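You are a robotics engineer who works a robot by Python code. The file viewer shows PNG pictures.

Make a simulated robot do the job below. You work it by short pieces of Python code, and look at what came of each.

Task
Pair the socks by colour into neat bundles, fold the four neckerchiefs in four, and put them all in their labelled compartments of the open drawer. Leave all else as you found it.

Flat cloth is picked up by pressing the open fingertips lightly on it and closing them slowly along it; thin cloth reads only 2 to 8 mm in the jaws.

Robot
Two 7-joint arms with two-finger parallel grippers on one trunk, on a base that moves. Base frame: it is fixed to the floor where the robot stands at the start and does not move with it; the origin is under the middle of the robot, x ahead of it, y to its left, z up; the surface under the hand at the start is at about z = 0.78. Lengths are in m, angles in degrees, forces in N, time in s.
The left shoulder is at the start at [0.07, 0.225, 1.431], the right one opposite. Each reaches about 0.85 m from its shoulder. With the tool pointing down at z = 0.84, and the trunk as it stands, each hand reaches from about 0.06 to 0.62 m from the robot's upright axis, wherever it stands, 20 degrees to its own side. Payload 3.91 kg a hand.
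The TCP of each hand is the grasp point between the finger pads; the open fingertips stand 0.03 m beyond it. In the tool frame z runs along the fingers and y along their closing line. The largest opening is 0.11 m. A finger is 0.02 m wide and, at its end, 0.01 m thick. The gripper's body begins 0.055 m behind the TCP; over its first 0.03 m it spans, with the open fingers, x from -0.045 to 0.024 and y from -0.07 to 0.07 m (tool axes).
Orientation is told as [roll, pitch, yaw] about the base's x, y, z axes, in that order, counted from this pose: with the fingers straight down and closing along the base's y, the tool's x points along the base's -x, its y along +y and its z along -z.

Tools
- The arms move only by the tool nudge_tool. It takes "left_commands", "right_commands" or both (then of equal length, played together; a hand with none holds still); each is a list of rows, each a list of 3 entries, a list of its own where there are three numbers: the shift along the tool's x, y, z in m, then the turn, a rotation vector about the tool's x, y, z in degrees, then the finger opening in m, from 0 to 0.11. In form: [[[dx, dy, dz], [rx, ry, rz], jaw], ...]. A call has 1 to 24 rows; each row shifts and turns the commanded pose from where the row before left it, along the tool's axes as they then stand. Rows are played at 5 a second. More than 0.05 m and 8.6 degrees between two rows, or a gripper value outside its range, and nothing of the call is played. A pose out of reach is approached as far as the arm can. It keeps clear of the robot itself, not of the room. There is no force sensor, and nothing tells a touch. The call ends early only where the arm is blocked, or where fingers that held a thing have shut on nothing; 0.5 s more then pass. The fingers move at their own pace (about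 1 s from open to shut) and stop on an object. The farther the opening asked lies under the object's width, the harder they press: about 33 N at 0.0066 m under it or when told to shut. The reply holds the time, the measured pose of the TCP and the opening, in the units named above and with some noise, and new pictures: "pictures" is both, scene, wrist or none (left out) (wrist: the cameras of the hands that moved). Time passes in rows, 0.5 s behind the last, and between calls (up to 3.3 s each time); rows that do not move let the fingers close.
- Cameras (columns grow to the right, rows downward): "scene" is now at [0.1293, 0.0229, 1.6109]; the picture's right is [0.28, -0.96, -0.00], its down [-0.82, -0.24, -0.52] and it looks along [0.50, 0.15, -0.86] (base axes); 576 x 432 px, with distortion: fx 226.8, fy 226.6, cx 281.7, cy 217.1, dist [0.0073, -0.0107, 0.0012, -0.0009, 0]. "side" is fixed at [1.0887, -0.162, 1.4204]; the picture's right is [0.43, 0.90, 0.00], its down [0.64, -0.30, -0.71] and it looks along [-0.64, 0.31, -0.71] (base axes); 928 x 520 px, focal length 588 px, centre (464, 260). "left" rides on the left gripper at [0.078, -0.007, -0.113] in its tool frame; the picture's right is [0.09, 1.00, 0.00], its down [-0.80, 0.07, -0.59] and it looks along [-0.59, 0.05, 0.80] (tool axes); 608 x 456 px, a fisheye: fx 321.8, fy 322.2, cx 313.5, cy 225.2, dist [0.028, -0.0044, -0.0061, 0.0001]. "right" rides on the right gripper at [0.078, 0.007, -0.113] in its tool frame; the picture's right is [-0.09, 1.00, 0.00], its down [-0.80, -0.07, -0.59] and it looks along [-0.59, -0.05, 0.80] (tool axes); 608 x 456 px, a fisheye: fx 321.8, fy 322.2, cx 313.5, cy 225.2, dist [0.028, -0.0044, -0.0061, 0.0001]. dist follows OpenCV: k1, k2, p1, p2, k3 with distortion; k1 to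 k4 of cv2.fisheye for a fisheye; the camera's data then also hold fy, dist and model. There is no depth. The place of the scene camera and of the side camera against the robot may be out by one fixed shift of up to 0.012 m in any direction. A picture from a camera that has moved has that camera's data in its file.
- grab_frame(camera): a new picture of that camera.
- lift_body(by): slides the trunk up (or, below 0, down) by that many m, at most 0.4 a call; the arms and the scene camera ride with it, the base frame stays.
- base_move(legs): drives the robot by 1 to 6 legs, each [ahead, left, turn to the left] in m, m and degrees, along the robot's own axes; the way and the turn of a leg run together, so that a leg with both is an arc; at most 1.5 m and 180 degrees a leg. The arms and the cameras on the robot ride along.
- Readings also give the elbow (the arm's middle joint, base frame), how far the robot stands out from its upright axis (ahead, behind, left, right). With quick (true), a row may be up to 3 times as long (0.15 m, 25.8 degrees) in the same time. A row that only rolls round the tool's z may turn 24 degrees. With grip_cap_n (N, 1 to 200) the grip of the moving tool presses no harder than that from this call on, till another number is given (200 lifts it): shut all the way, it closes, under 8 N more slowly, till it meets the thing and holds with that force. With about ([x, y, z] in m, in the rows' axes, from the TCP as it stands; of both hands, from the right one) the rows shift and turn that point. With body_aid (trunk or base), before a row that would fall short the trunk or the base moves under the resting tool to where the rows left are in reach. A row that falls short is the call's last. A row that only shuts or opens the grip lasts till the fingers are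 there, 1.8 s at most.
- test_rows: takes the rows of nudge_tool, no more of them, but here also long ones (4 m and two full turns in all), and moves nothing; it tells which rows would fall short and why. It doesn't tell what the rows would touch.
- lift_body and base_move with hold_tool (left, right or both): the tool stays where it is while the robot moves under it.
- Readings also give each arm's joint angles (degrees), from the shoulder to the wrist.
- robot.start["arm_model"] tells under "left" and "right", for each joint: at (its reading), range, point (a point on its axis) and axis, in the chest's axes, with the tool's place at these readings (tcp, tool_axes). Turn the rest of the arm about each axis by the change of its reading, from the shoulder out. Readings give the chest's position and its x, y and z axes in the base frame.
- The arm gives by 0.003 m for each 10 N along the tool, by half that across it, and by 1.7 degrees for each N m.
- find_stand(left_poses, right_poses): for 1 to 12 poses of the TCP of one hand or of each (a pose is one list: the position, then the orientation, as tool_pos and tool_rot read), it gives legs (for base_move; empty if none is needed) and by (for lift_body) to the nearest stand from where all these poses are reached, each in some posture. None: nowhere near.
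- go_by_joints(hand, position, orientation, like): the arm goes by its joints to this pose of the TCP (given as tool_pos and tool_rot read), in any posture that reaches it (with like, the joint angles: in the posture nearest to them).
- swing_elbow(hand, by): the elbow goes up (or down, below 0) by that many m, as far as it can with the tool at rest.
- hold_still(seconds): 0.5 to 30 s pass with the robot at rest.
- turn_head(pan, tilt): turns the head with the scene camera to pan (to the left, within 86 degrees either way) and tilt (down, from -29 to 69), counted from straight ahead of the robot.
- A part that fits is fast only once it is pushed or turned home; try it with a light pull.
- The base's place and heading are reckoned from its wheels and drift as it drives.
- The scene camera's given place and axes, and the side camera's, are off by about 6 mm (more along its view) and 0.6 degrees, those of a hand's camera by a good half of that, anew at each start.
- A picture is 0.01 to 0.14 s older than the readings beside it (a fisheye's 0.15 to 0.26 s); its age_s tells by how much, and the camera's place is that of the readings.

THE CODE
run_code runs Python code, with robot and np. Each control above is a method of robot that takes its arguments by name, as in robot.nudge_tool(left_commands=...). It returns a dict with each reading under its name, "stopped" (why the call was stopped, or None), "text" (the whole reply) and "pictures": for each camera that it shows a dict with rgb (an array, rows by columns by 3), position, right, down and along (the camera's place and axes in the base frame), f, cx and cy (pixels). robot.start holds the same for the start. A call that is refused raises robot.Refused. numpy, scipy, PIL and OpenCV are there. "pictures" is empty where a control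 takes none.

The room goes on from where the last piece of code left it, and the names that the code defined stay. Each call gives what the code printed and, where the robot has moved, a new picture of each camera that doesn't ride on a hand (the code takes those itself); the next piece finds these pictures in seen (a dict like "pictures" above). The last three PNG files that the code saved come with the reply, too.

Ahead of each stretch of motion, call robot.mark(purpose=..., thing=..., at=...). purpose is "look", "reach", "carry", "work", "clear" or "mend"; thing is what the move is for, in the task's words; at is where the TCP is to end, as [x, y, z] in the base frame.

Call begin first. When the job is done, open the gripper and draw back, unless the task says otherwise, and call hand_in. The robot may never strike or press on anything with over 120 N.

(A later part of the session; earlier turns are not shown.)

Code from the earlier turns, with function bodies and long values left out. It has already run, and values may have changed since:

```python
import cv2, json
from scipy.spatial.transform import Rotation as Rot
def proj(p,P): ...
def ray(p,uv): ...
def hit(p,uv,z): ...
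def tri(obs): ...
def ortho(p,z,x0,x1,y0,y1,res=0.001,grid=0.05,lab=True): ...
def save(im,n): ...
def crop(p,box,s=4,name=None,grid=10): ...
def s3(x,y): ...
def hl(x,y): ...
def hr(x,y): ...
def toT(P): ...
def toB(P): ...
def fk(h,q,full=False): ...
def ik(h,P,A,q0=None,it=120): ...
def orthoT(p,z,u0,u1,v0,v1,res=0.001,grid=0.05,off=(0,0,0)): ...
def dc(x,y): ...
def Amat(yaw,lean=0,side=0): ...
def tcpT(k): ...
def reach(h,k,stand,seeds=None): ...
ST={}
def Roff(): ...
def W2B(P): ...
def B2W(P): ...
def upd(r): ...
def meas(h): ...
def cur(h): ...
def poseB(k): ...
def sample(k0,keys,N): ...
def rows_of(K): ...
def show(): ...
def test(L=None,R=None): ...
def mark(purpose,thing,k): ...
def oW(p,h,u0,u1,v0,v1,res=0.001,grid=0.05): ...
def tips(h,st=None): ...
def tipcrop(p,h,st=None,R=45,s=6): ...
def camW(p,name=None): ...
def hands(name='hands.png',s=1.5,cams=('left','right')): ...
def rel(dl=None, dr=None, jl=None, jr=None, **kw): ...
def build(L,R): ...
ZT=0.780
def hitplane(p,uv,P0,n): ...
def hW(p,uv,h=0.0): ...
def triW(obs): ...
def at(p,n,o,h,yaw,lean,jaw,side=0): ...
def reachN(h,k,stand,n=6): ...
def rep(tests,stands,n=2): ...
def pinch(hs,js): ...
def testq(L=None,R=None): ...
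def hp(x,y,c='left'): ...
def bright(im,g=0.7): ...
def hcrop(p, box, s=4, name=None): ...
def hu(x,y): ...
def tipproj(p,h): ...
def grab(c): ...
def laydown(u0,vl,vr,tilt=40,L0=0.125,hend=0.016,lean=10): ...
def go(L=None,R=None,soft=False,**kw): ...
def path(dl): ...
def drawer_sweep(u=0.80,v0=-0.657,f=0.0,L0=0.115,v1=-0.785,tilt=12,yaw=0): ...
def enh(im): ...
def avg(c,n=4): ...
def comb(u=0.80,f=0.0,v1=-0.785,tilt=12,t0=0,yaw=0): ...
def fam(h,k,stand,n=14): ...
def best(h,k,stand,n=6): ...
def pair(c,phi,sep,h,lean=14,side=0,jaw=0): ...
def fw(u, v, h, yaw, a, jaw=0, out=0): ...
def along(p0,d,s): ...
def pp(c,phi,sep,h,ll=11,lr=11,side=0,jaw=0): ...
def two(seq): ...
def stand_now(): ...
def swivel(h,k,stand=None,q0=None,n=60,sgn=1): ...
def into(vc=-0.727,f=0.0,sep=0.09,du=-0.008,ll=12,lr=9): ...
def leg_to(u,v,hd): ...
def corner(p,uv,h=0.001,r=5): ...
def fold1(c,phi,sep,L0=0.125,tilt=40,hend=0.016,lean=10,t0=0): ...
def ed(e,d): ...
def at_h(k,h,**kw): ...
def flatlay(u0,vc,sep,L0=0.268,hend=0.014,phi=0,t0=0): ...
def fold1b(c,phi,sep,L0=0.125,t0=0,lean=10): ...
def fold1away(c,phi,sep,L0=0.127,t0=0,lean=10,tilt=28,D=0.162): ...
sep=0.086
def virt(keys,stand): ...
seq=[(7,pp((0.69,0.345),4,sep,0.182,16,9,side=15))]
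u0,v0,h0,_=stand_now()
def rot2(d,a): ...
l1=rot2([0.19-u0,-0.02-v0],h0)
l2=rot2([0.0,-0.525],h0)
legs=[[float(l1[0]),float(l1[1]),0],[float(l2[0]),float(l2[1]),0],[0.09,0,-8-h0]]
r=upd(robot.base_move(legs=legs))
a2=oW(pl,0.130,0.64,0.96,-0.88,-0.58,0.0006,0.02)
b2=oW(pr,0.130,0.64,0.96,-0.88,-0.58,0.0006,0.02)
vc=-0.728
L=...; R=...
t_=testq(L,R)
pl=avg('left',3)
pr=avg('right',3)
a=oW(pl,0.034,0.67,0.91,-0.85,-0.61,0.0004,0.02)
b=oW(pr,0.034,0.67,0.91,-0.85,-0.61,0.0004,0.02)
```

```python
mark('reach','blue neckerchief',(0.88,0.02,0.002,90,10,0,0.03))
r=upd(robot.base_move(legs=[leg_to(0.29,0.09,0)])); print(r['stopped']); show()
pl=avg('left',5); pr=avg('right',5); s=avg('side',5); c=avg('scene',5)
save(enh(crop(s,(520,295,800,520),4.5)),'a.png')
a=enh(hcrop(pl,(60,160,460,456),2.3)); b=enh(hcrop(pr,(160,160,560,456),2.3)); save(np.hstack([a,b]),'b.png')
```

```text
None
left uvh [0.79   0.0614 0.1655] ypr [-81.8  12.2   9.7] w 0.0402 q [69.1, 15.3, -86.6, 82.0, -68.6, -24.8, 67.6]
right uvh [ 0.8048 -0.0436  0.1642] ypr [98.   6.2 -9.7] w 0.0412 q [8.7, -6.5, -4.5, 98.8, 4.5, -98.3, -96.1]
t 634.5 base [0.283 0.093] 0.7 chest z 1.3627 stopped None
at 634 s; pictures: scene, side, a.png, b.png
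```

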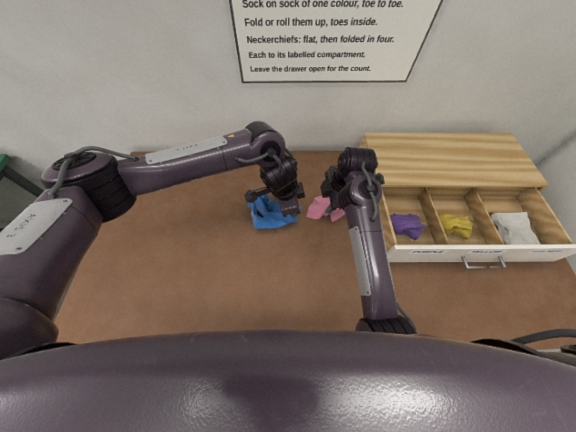

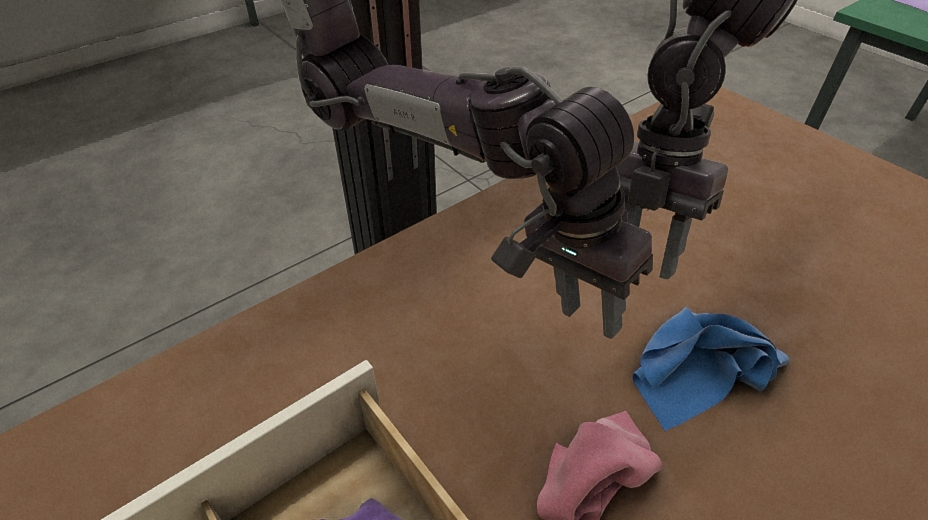

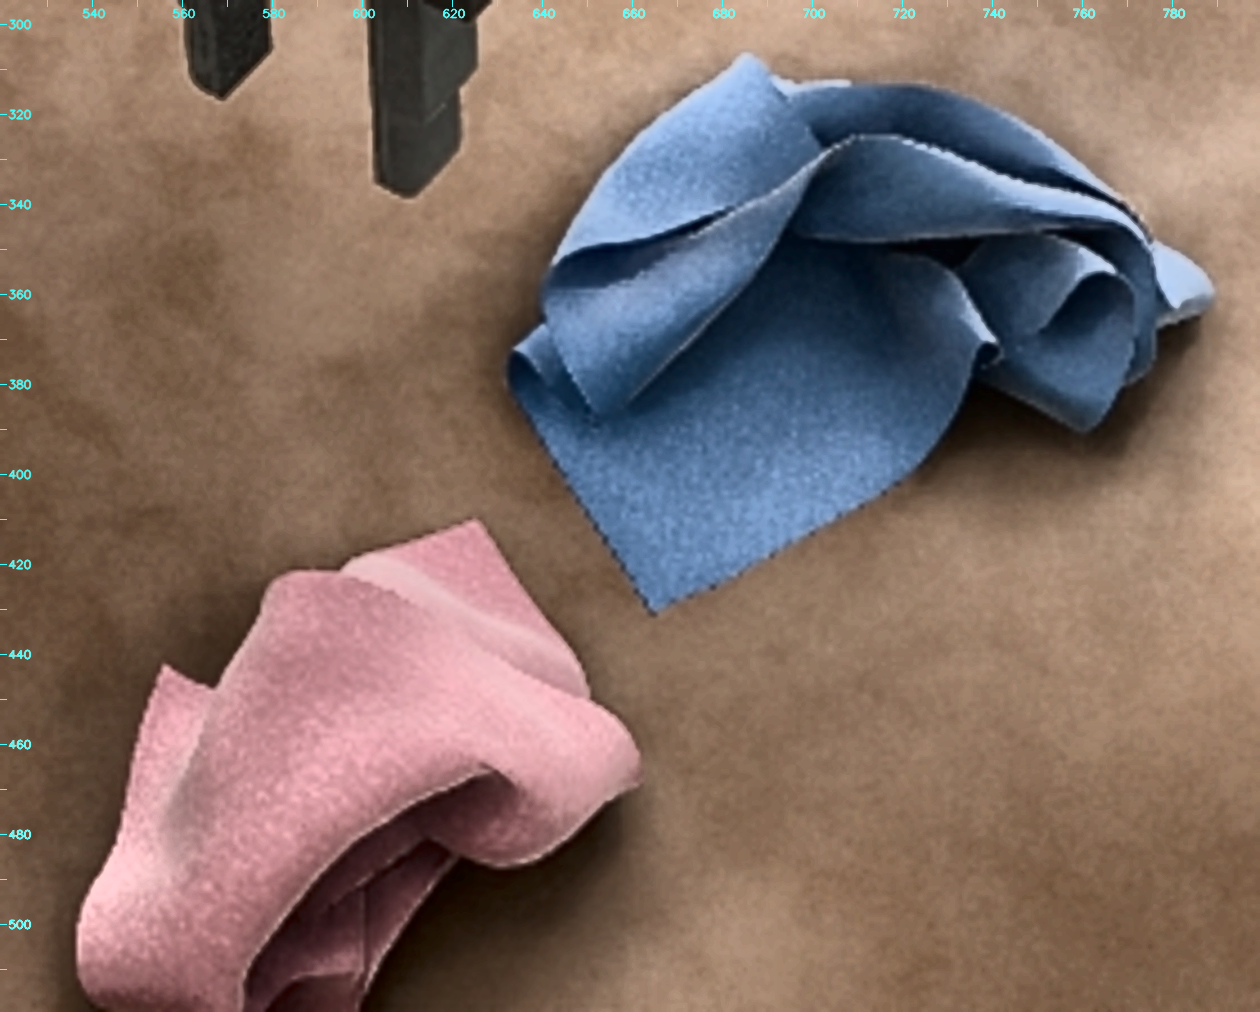

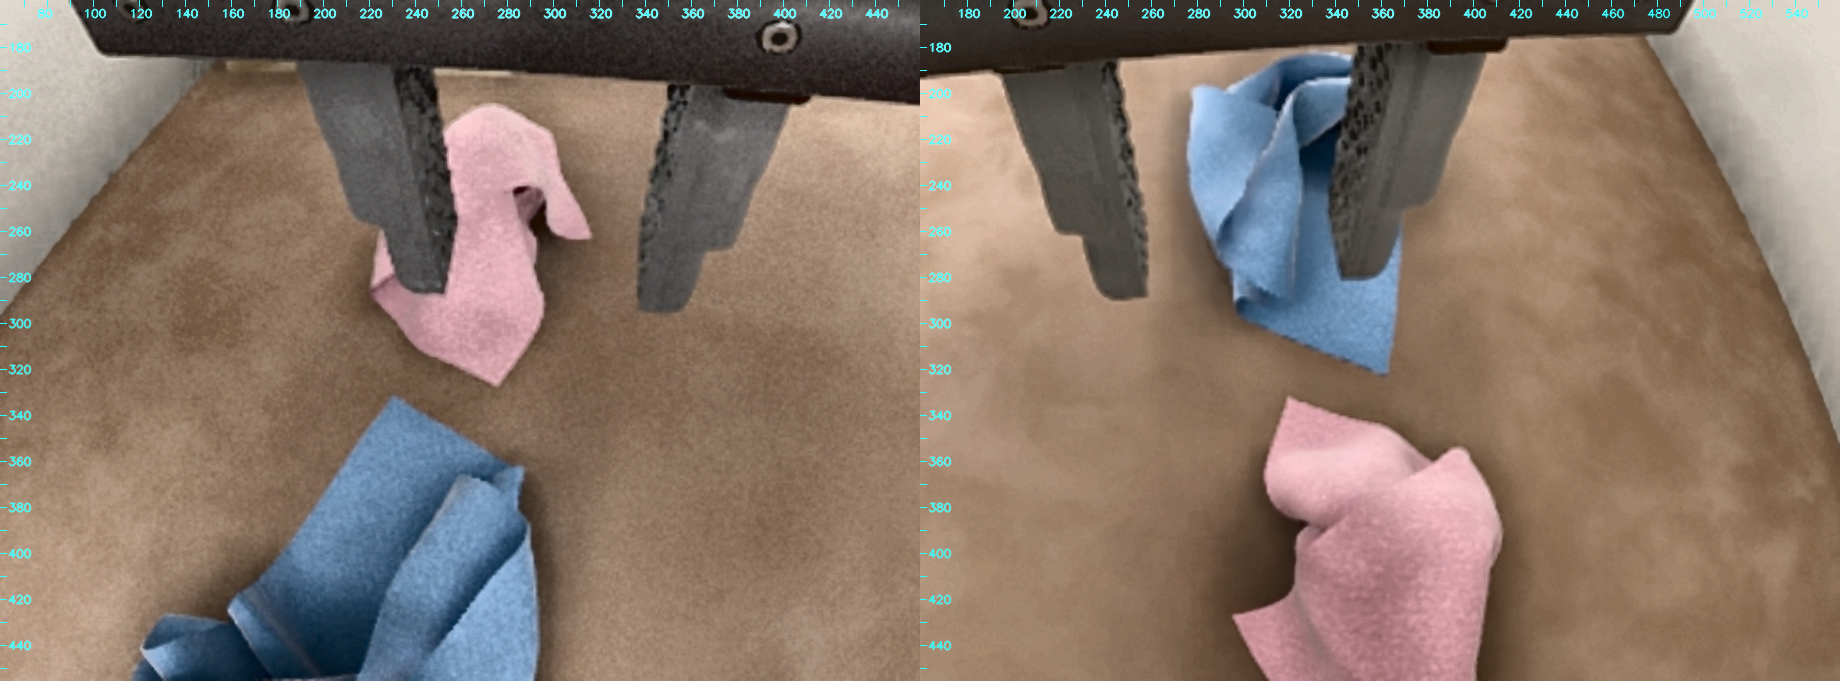

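```python
print('B1',triW([(pl,hu(230.5,331)),(pr,hu(363,323))]),hW(s,(665,431),0.001))
print('B2',triW([(s,(686,307)),(pr,hu(278,197))]))
print('P1',triW([(pl,hu(276,327)),(pr,hu(319,332))]),'P2',triW([(pl,hu(316,263)),(pr,hu(295,426))]))
L=[(14,(0.83,0.205,0.11,-75,12,4,0.04))]; R=[(14,(0.875,0.0,0.10,90,12,-4,0.035))]
t_=testq(L,R); print(t_); assert t_.startswith('every'); go(L,R); show()
pl=avg('left',6); pr=avg('right',6); c=avg('scene',8)
a=enh(hcrop(pl,(130,170,430,400),3)); b=enh(hcrop(pr,(150,160,450,390),3)); save(np.hstack([a,b]),'b.png')
save(enh(crop(c,(230,175,320,245),12)),'a.png')
```

```text
B1 (array([0.8987, 0.0162, 0.006 ]), [0.0005, 0.0005]) [ 0.9006 -0.0029]
B2 (array([0.8   , 0.1725, 0.0172]), [0.0075, 0.0075])
P1 (array([0.8511, 0.0018, 0.0066]), [0.0002, 0.0002]) P2 (array([ 0.8296, -0.0929,  0.0068]), [0.0002, 0.0002])
right hand would fall short: row 7, 8, 9, 10, 11, 12, 13 (row 7: the arm would meet the robot's body; short by 0.011 m and 1.0 degrees; another posture of the arm reaches the last pose; with body_aid the robot looks for a place fr
Traceback (most recent call last):
  File "code171", line 5, in <module>
    t_=testq(L,R); print(t_); assert t_.startswith('every'); go(L,R); show()
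                                     ~~~~~~~~~~~~~^^^^^^^^^
AssertionError
at 634 s; pictures: scene, side
```

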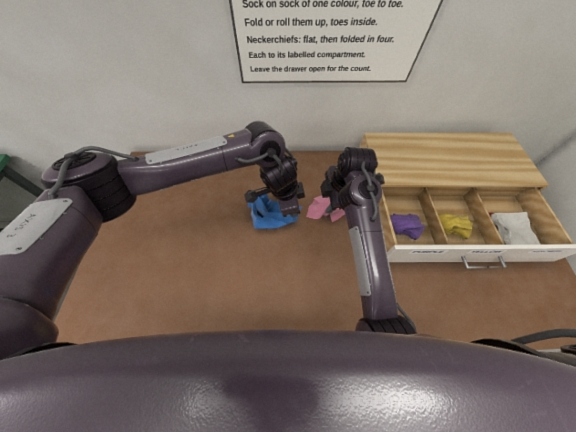

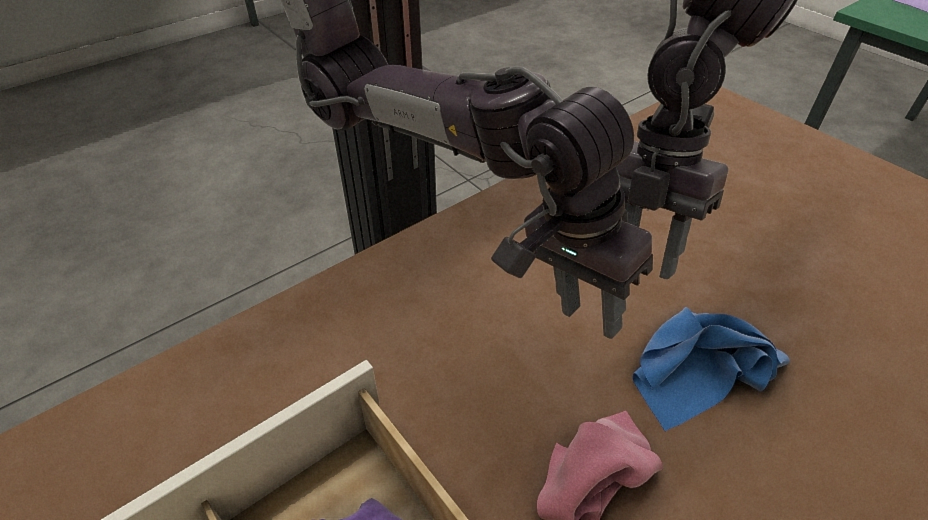

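```python
st=stand_now()
def toolW(h,q,st):
    P,A=fk(h,q); Rb=Rot.from_euler('z',st[2],degrees=True).as_matrix()
    tip=Rb@(P+0.03*A[:,2]+[0.007,0,0])+[st[0],st[1],st[3]-ZT]; return tip,Rb@A
k=(0.865,-0.01,0.135,90,12,-4,0.035)
o=fam('right',k,st,4)
cand=[q for _,q in o if q[2]<-80 and q[2]>-125 and q[0]>30]; print(cand)
q1=np.array(cand[0]); q0=np.array(ST['right_joint angles'])
for a in np.linspace(0,1,9):
    tip,A=toolW('right',q0+(q1-q0)*a,st); print(round(a,2),tip.round(3),A[:,2].round(2))
```

```text
[[74.0, 25.0, -94.0, 64.0, -63.0, -2.0, 38.0], [83.0, 24.0, -111.0, 67.0, -54.0, 8.0, 48.0]]
0.0 [ 0.806 -0.045  0.169] [ 0.16  0.13 -0.98]
0.12 [0.881 0.015 0.217] [ 0.42  0.09 -0.9 ]
0.25 [0.925 0.086 0.258] [ 0.6   0.16 -0.78]
0.38 [0.937 0.153 0.277] [ 0.67  0.28 -0.68]
0.5 [0.928 0.198 0.267] [ 0.64  0.4  -0.65]
0.62 [0.911 0.205 0.231] [ 0.54  0.47 -0.7 ]
0.75 [0.895 0.169 0.186] [ 0.4   0.44 -0.8 ]
0.88 [0.882 0.093 0.15 ] [ 0.24  0.34 -0.91]
1.0 [ 0.87  -0.009  0.137] [ 0.08  0.2  -0.98]
at 634 s; pictures: none, as the robot has not moved
```

```python
L=[(12,(0.83,0.205,0.11,-75,12,4,0.04))]; R=[(12,(0.875,-0.025,0.10,90,8,-18,0.035))]
t_=testq(L,R); print(t_)
for el,q in swivel('right',R[-1][1],q0=[15,-5,-5,80,-10,-75,-80],n=50,sgn=-1)[::6]: print('  ',el,q)
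assert t_.startswith('every'); go(L,R); show()
r=upd(robot.swing_elbow(hand='right',by=0.12)); show()
```

```text
every row is in reach
   [ 0.45 -0.1   0.3 ] [ 14.  -5.  -4.  80.  -7. -76. -77.]
   [ 0.45 -0.07  0.3 ] [  14.  -12.   -3.   79.   18.  -75. -102.]
   [ 0.46 -0.03  0.32] [  17.  -19.    3.   76.   40.  -71. -128.]
   [0.48 0.01 0.35] [  24.  -30.   17.   73.   55.  -61. -153.]
   [0.51 0.05 0.4 ] [  35.  -39.   39.   72.   59.  -48. -172.]
   [0.53 0.07 0.44] [  49.  -45.   65.   72.   57.  -35. -187.]
   [0.56 0.07 0.49] [  66.  -47.   92.   74.   52.  -24. -199.]
   [0.58 0.06 0.54] [  82.  -43.  118.   75.   45.  -14. -212.]
   [0.61 0.03 0.59] [  94.  -34.  143.   77.   34.   -5. -226.]
   left off [-0.6  0.8 -0.2] [0.1 0.2 0.3] w 0.0402
   right off [-0.5  1.6  0.8] [ 0.1 -0.2  0. ] w 0.0351
left uvh [0.8294 0.2058 0.1098] ypr [-74.9  12.2   4.3] w 0.0402 q [64.8, 30.0, -85.6, 74.5, -62.5, -14.9, 52.3]
right uvh [ 0.8745 -0.0234  0.1008] ypr [ 90.1   7.8 -18. ] w 0.0351 q [13.7, -8.6, -3.6, 80.8, 6.8, -76.1, -90.7]
t 638.0 base [0.283 0.094] 0.7 chest z 1.3627 stopped None
left uvh [0.8302 0.205  0.1101] ypr [-74.9  12.2   4.3] w 0.0402 q [64.8, 29.9, -85.5, 74.5, -62.5, -15.0, 52.3]
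right uvh [ 0.8748 -0.0243  0.1006] ypr [ 90.    7.8 -18. ] w 0.0351 q [48.3, 29.8, -62.4, 73.3, -57.7, -35.8, 20.0]
t 640.5 base [0.283 0.094] 0.7 chest z 1.363 stopped None
at 641 s; pictures: scene, side
```

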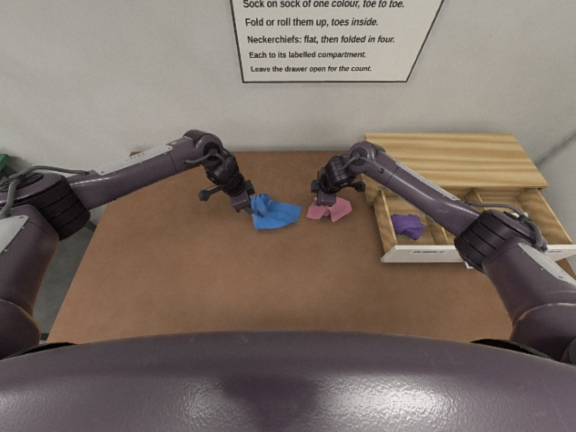

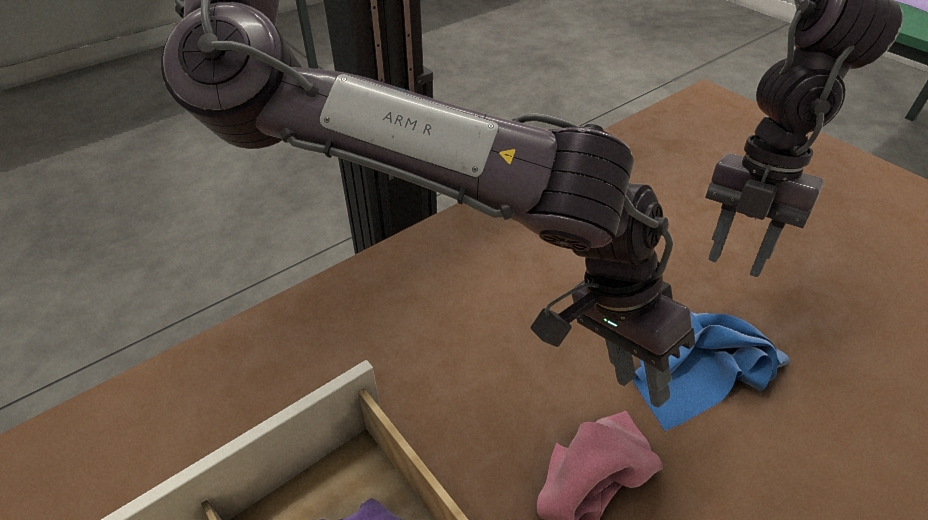

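```python
pl=avg('left',8); pr=avg('right',8); c=avg('scene',8)
save(enh(hcrop(pl,(130,175,400,390),4.6)),'a.png'); save(enh(hcrop(pr,(150,170,420,385),4.6)),'b.png')
save(enh(crop(c,(235,180,360,240),11)),'c.png')
```

```text
at 641 s; pictures: a.png, b.png, c.png
```

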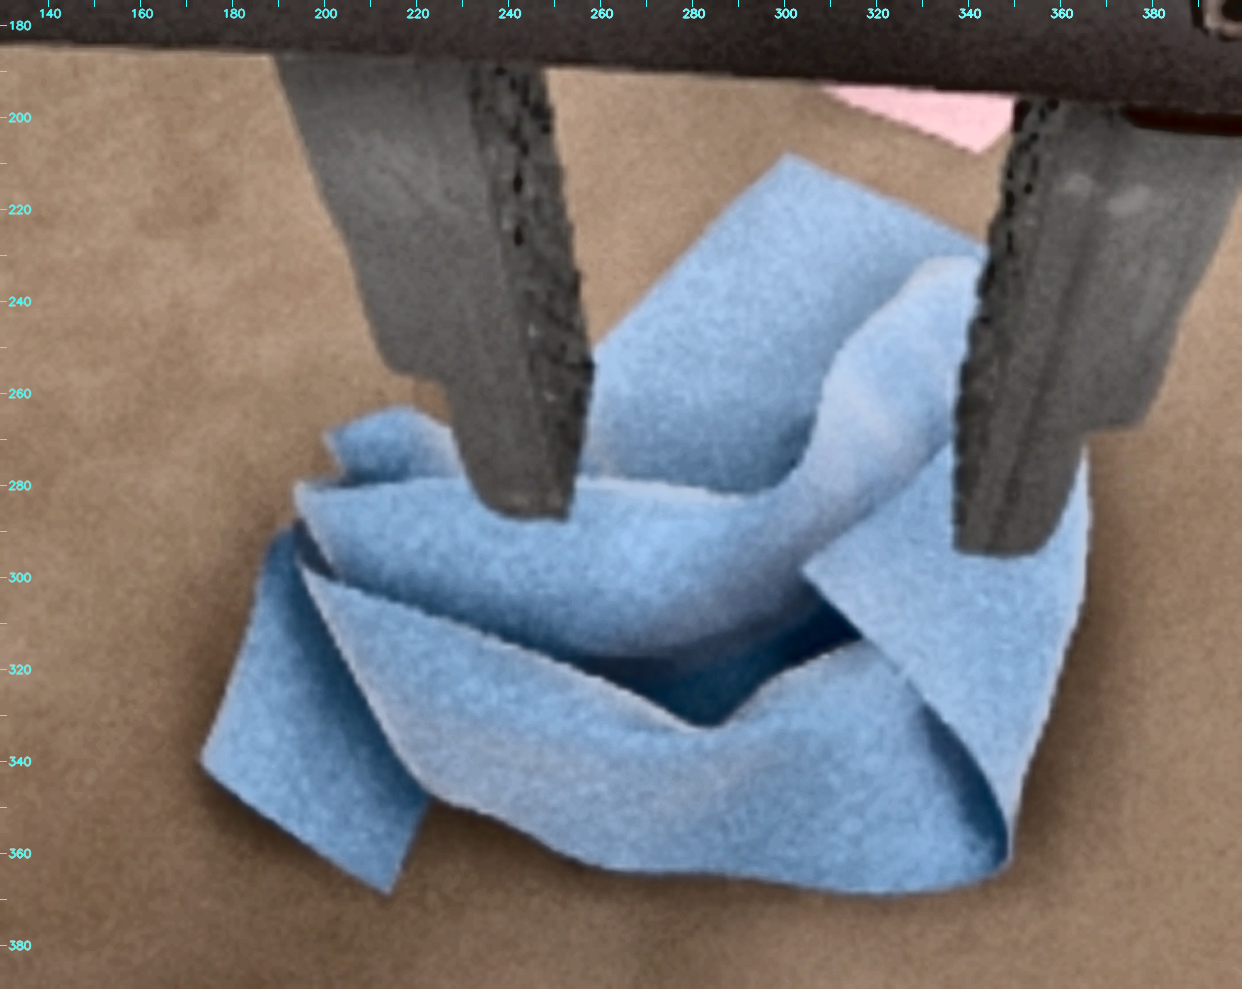

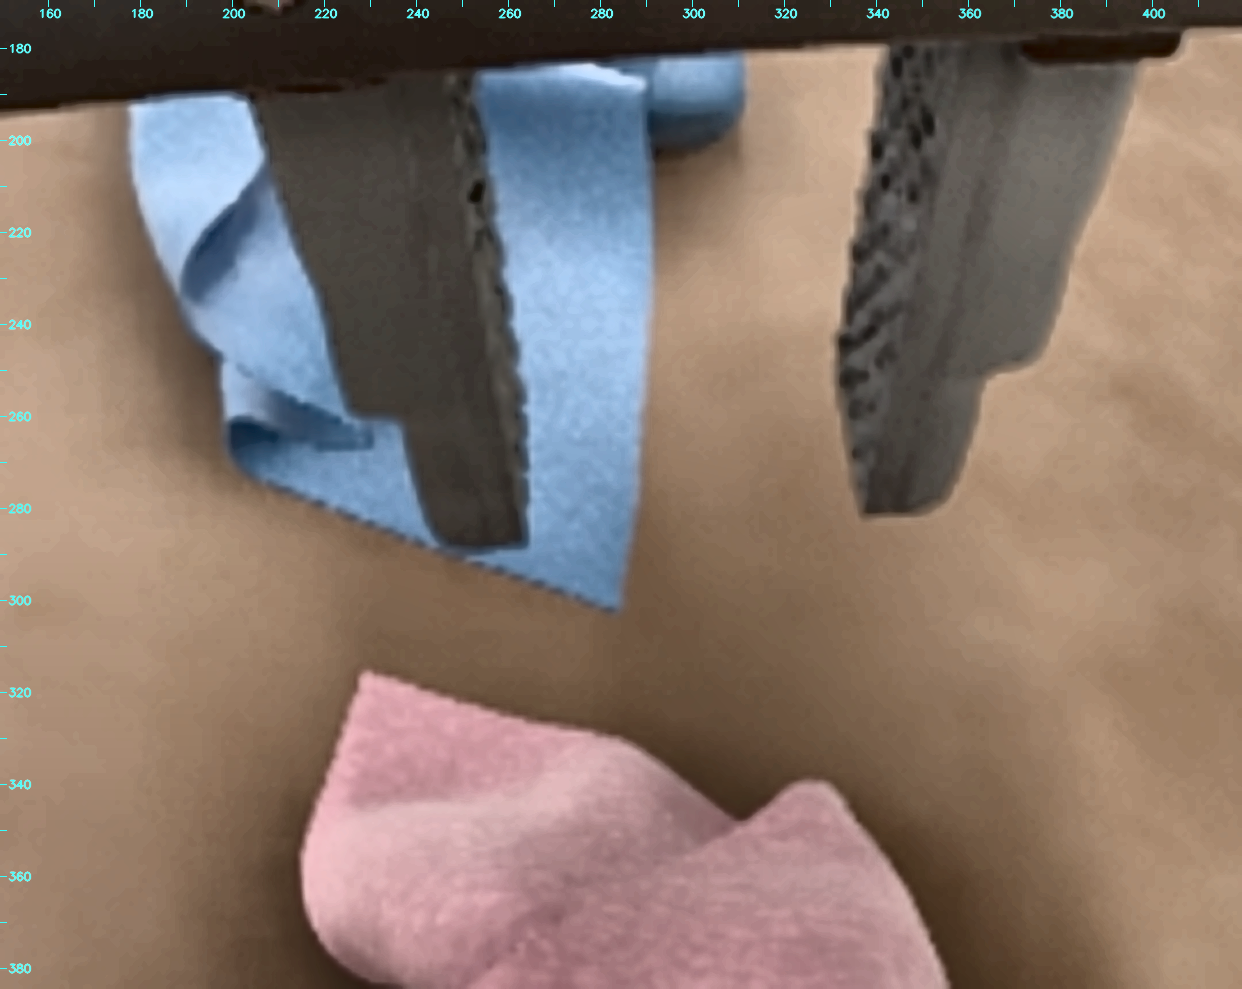

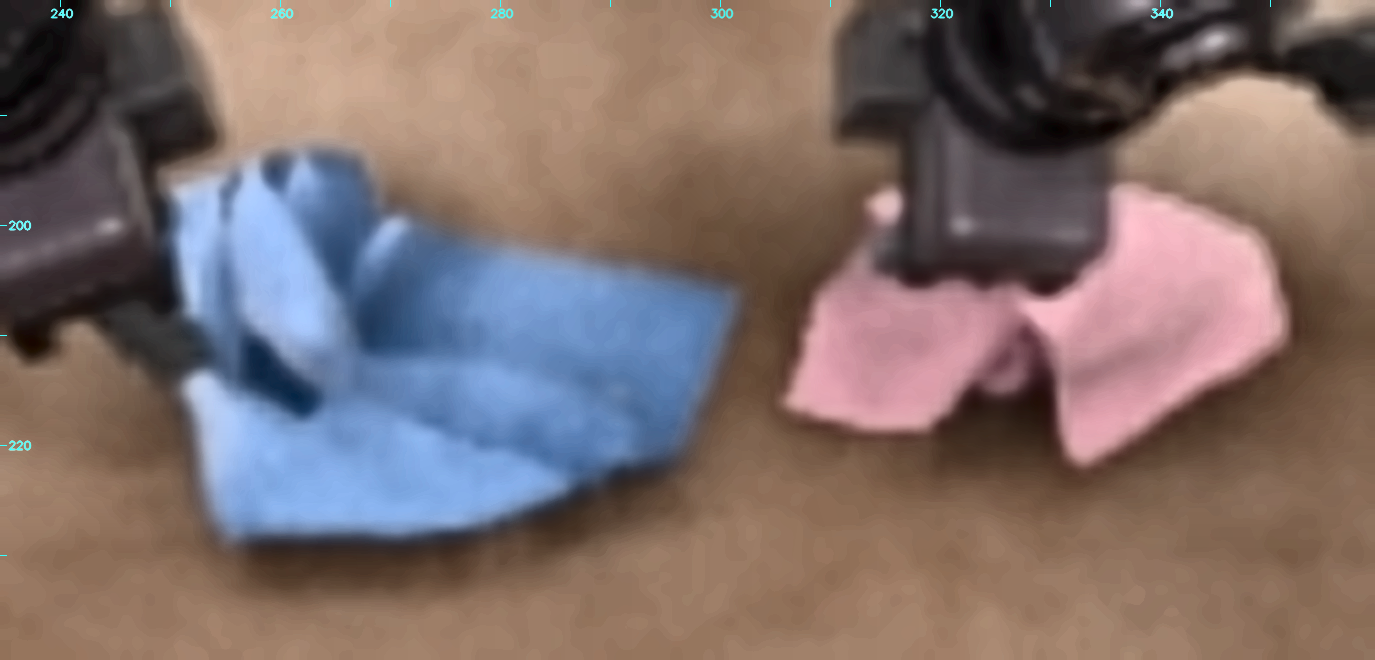

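```python
s2=dict(s); s2['position']=np.array(s['position'])+toB([-0.001,0.017,0])
print('check B1',triW([(pl,hu(301,207.5)),(s2,(665,431))]), triW([(pl,hu(301,207.5)),(pr,hu(284,302.5))]))
print('near-left fold',triW([(pl,hu(349,360)),(s2,(686,307))]))
for uv in [(700,326),(697,322),(703,331),(708,336)]: print('B2 tip',uv,triW([(pl,hu(304,298)),(s2,uv)]))
print('B2 tip scene',triW([(pl,hu(304,298)),(c,(265,215.5))]))
print('wall notch',triW([(pl,hu(283,332)),(s2,(725,314))]),'ridge',triW([(pl,hu(293,282)),(s2,(712,325))]))
print('far piece',triW([(pl,hu(173,340)),(s2,(789,360))]),hW(pl,hu(214,368),0.002))
print('right end of flap edge',triW([(pr,hu(189,235)),(s2,(642,353))]))
```

```text
check B1 (array([ 0.9019,  0.0036, -0.0075]), [0.0031, 0.0031]) (array([0.8993, 0.0184, 0.0037]), [0.0001, 0.0001])
near-left fold (array([ 0.7976,  0.1838, -0.0052]), [0.0008, 0.0008])
B2 tip (700, 326) (array([0.8423, 0.1505, 0.0186]), [0.0054, 0.0054])
B2 tip (697, 322) (array([0.839 , 0.1516, 0.0214]), [0.0081, 0.0081])
B2 tip (703, 331) (array([0.8461, 0.1488, 0.0147]), [0.0025, 0.0025])
B2 tip (708, 336) (array([0.8507, 0.148 , 0.0118]), [0.0015, 0.0015])
B2 tip scene (array([0.8409, 0.1637, 0.0324]), [0.0027, 0.0027])
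wall notch (array([0.8488, 0.1899, 0.0223]), [0.0016, 0.0016]) ridge (array([0.8538, 0.1497, 0.034 ]), [0.0033, 0.0033])
far piece (array([ 0.9421,  0.2179, -0.0062]), [0.0049, 0.0049]) [0.8949 0.2306]
right end of flap edge (array([0.8195, 0.045 , 0.0371]), [0.0052, 0.0052])
at 641 s; pictures: none, as the robot has not moved
```

```python
import inspect
show()
PS=avg('scene',6); PD=avg('side',6)
PL=avg('left',4); PR=avg('right',4)
a=oW(PD,0.005,0.70,1.05,-0.22,0.32,res=0.0006)
b=oW(PS,0.005,0.70,1.05,-0.22,0.32,res=0.0006)
print(a.shape,b.shape)
save(np.vstack([bright(a),bright(b)]),'o.png')
im=np.hstack([PL['rgb'][::-1,::-1],PR['rgb'][::-1,::-1]])
save(bright(cv2.resize(im,None,fx=1.5,fy=1.5,interpolation=cv2.INTER_CUBIC)),'hands.png')
save(PD['rgb'],'side.png')
```

```text
left uvh [0.8302 0.205  0.1101] ypr [-74.9  12.2   4.3] w 0.0402 q [64.8, 29.9, -85.5, 74.5, -62.5, -15.0, 52.3]
right uvh [ 0.8748 -0.0243  0.1006] ypr [ 90.    7.8 -18. ] w 0.0351 q [48.3, 29.8, -62.4, 73.3, -57.7, -35.8, 20.0]
t 640.5 base [0.283 0.094] 0.7 chest z 1.363 stopped None
(584, 901, 3) (584, 901, 3)
at 641 s; pictures: o.png, hands.png, side.png
```

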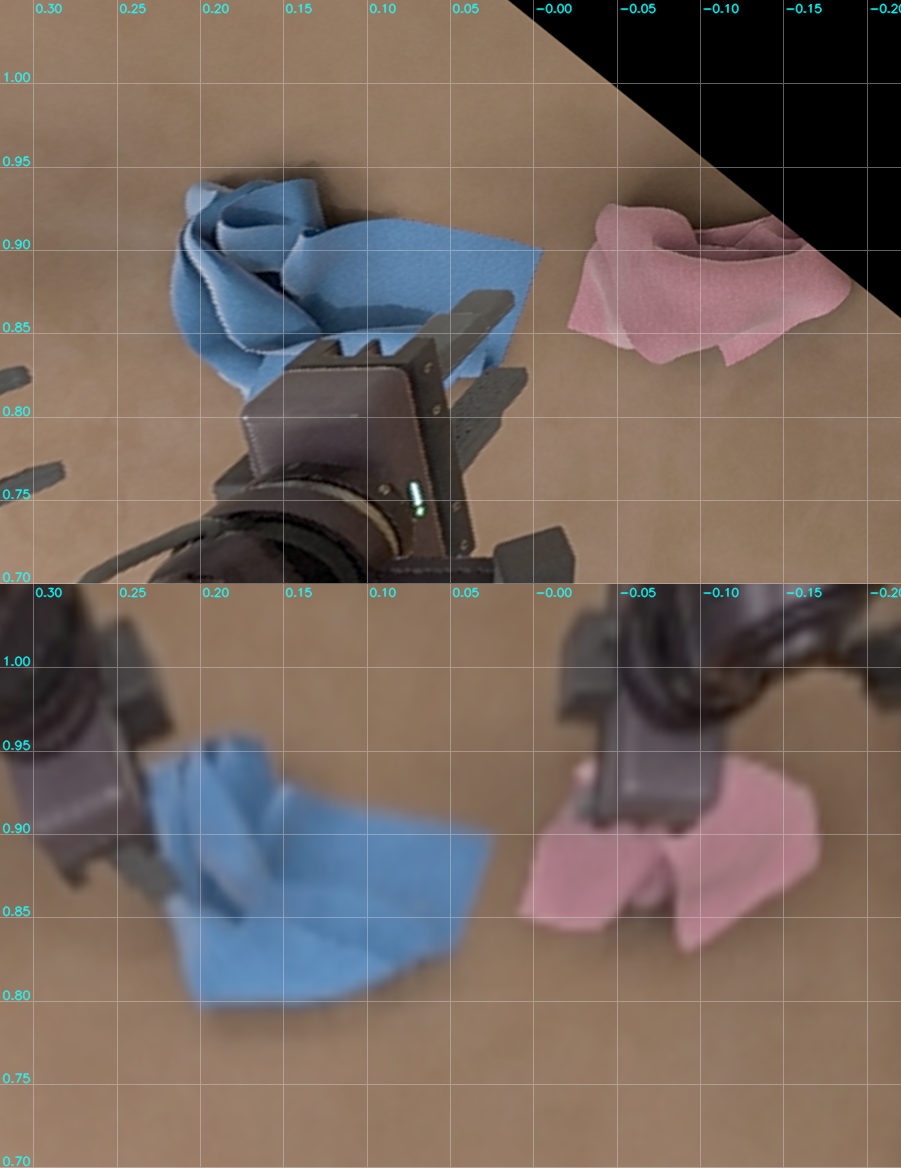

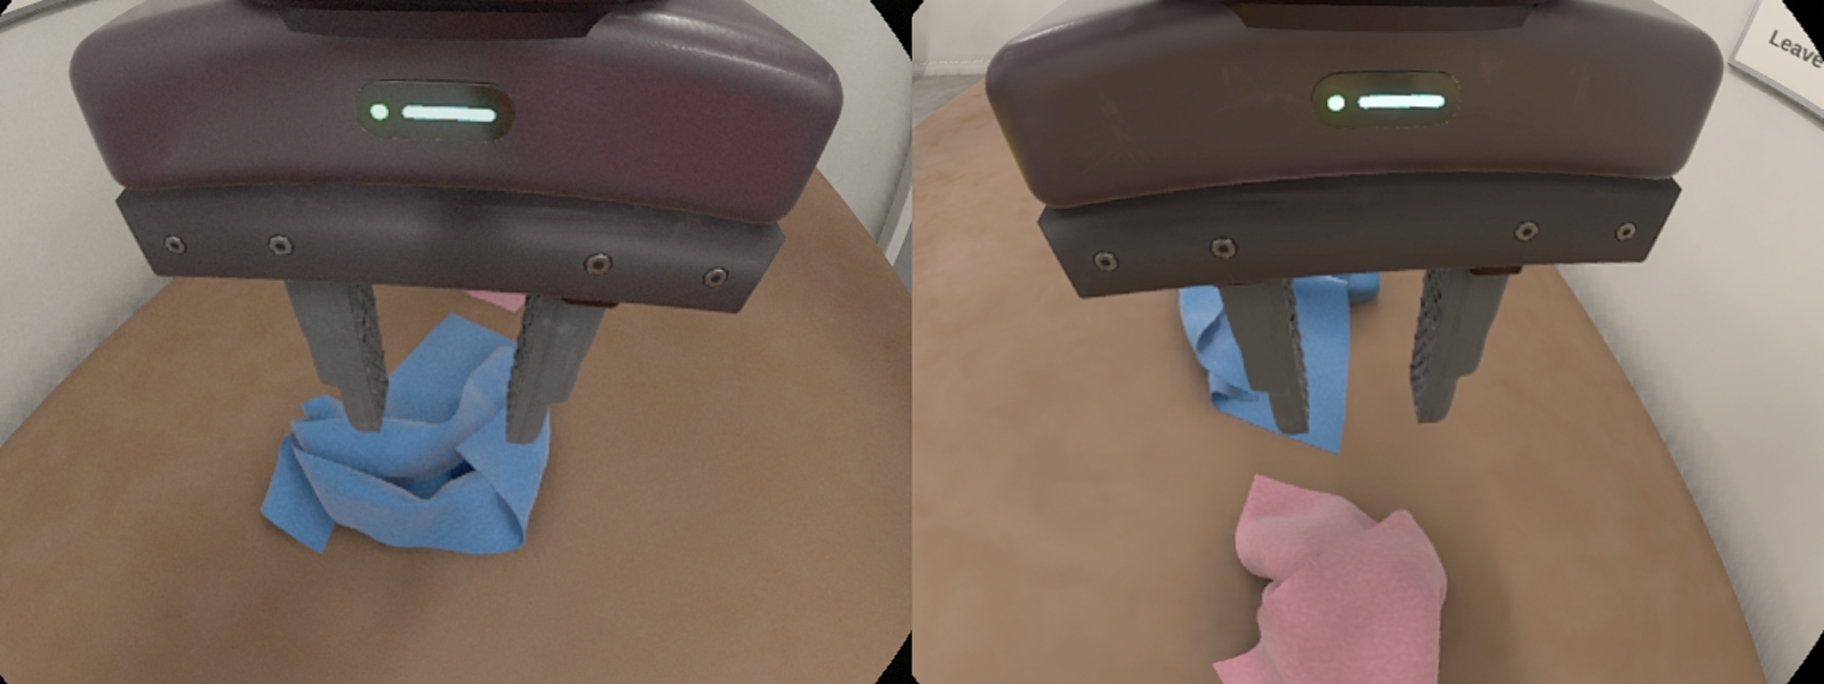

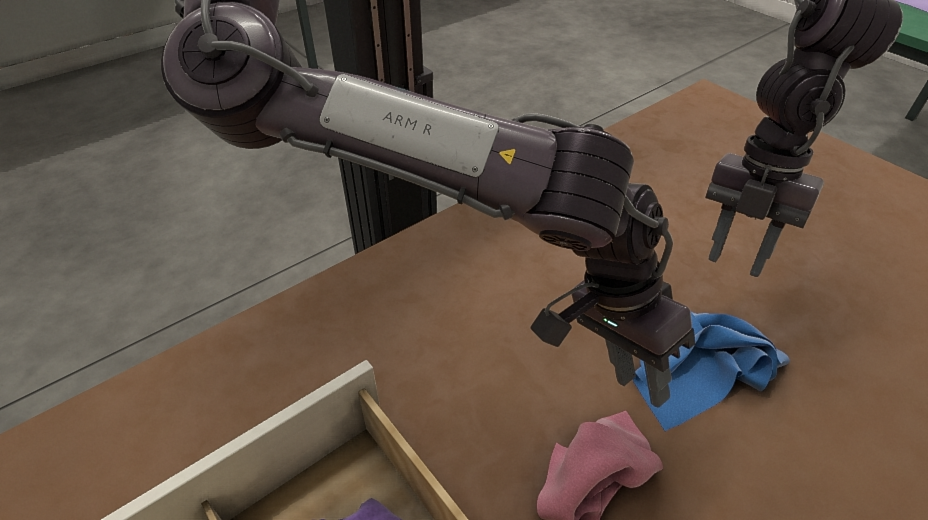

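```python
a=hcrop(PL,(165,195,385,380),5)
b=hcrop(PR,(165,170,385,355),5)
save(np.hstack([enh(a),enh(b)]),'c.png')
save(enh(bright(crop(PD,(620,295,810,445),6))),'d.png')
```

```text
at 641 s; pictures: d.png
```

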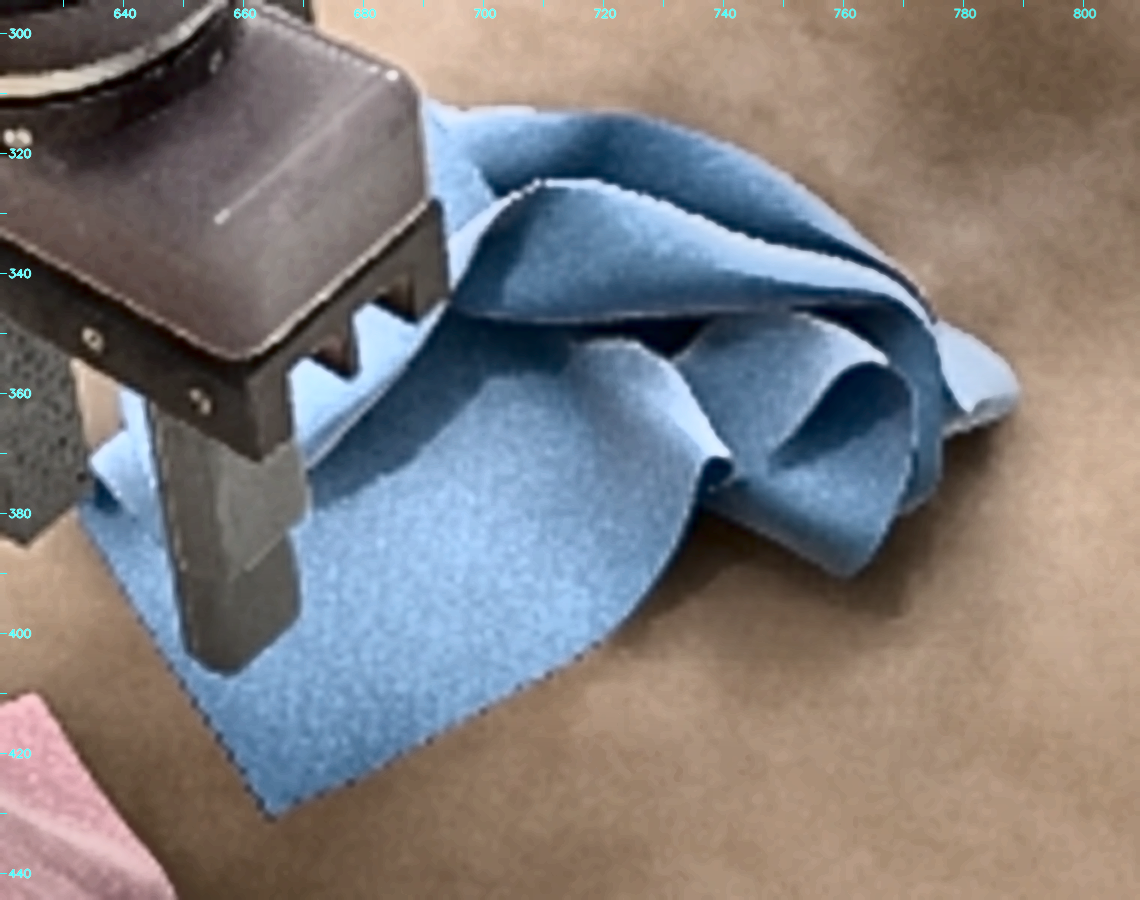

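View c.png

```text
The path c.png is not an absolute path, it should start with `/`. Maybe you meant /c.png?
```

```python
import os
print(os.getcwd(), os.path.exists('c.png'))
save(np.hstack([enh(a),enh(b)]),'c2b.png')
print(a.shape,b.shape)
```

```text
/workdir/runs/start0 True
(925, 1100, 3) (925, 1100, 3)
at 641 s; pictures: none, as the robot has not moved
```

```python
save(enh(a),'ca.png'); save(enh(b),'cb.png')
```

```text
at 641 s; pictures: ca.png, cb.png
```

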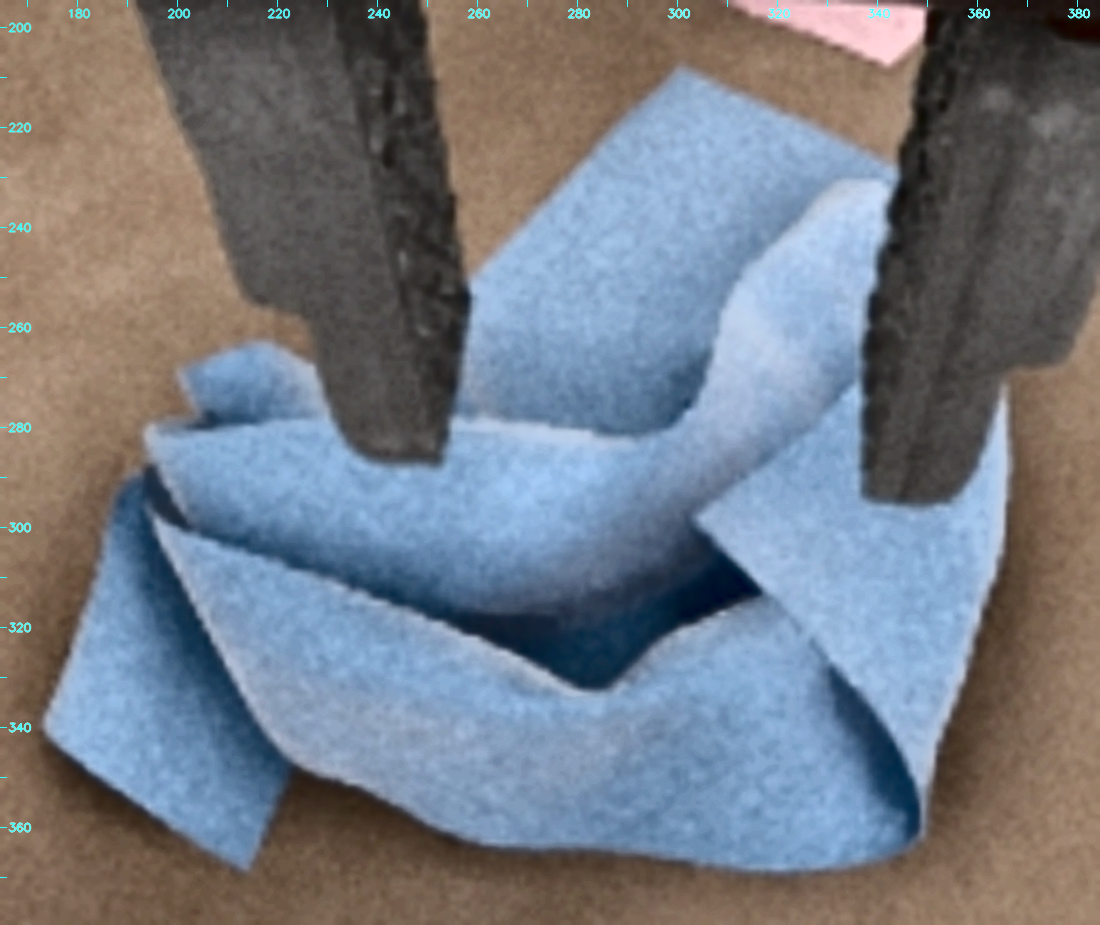

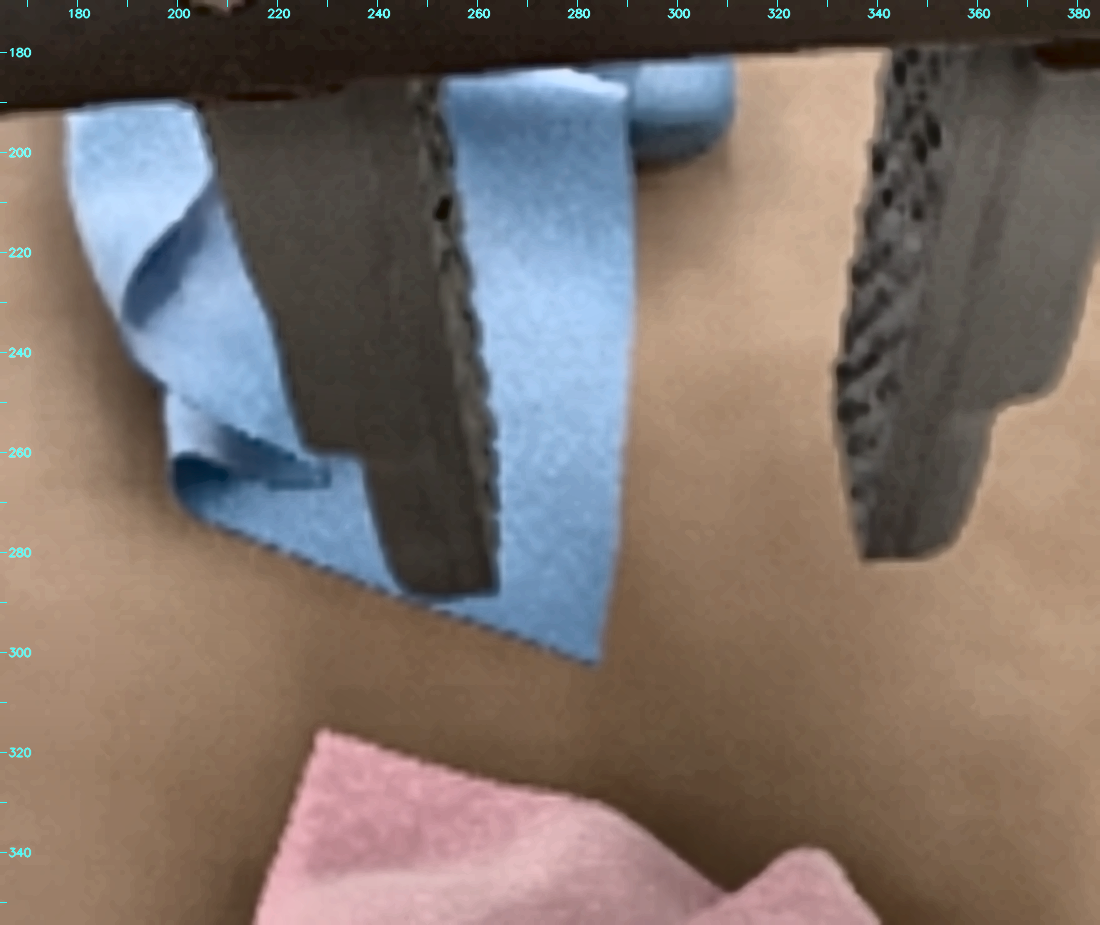

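```python
B1l=hW(PL,hu(300.7,207.6),0.001); B1r=hW(PR,hu(284.3,302.5),0.001)
e2=hW(PR,hu(203,273),0.001); e4=hW(PR,hu(290,235),0.001)
print('B1',B1l,B1r,triW([(PL,hu(300.7,207.6)),(PR,hu(284.3,302.5))]))
ang=lambda d: np.degrees(np.arctan2(d[1],d[0]))
print('edge2',e2,ang(e2-B1r),'edge4',e4,ang(e4-B1r))
print('P1',hW(PR,hu(228.3,315.5),0.001),hW(PL,hu(342,207.5),0.001))
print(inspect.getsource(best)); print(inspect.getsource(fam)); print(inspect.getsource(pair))
for yaw,lean in[(157,0),(157,-10),(140,0),(116,8),(116,0),(75,13),(26,13),(-23,13)]:
    k=(0.885,0.04,0.001,yaw,lean,0,0.028)
    print(yaw,lean,testq(None,[(12,at_h(k,0.05)),(18,k)]))
```

```text
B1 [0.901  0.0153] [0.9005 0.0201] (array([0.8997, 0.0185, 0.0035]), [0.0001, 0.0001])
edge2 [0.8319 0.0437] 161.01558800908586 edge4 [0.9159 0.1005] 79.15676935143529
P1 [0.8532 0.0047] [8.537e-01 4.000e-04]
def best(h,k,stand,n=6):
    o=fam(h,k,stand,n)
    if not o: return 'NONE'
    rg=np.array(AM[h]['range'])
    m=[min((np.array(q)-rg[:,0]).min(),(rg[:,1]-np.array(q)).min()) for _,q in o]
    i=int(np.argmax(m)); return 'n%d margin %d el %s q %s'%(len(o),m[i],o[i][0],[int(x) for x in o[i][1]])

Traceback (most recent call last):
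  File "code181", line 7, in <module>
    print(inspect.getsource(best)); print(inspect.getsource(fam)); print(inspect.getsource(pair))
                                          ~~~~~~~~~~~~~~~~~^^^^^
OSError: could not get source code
at 641 s; pictures: none, as the robot has not moved
```

```python
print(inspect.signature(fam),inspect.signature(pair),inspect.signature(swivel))
st=stand_now(); print(st)
for yaw,lean in[(160,0),(160,-10),(140,0),(120,8),(120,0),(79,13),(30,13),(-19,13)]:
    k=(0.885,0.04,0.001,yaw,lean,0,0.028)
    print(yaw,lean,testq(None,[(14,at_h(k,0.05)),(20,k)])[:150])
    print('    moved base:',best('right',k,(0.297,0.17,0,1.363)),'| low',best('right',k,(0.297,0.17,0,1.30)))
```

```text
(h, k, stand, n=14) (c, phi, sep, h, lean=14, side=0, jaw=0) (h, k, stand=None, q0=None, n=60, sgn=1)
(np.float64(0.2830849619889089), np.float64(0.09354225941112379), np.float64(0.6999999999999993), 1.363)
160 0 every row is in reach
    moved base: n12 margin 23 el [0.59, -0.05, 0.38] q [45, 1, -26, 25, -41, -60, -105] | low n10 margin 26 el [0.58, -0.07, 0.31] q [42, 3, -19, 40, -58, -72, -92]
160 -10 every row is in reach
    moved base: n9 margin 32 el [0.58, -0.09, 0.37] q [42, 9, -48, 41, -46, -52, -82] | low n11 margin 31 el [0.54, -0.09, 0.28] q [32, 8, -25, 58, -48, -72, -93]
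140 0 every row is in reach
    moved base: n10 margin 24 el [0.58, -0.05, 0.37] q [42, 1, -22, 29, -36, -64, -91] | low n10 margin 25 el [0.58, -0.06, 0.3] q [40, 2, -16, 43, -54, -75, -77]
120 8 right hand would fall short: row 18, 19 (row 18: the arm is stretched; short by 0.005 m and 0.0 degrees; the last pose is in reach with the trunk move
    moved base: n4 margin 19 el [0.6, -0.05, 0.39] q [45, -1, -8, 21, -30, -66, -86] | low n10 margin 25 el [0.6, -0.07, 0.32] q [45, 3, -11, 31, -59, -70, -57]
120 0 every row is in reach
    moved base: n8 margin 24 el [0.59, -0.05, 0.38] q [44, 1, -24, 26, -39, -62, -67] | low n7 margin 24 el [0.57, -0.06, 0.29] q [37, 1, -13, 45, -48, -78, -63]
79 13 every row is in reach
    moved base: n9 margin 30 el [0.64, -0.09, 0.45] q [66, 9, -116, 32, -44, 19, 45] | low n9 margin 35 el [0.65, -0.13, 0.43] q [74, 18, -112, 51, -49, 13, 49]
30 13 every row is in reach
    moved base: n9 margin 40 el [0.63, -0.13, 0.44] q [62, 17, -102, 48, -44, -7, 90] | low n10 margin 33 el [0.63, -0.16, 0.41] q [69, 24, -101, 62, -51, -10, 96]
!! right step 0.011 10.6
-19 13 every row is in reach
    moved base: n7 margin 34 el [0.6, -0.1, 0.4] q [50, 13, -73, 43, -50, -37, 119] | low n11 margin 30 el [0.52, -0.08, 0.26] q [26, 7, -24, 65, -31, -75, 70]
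at 641 s; pictures: scene, side
```

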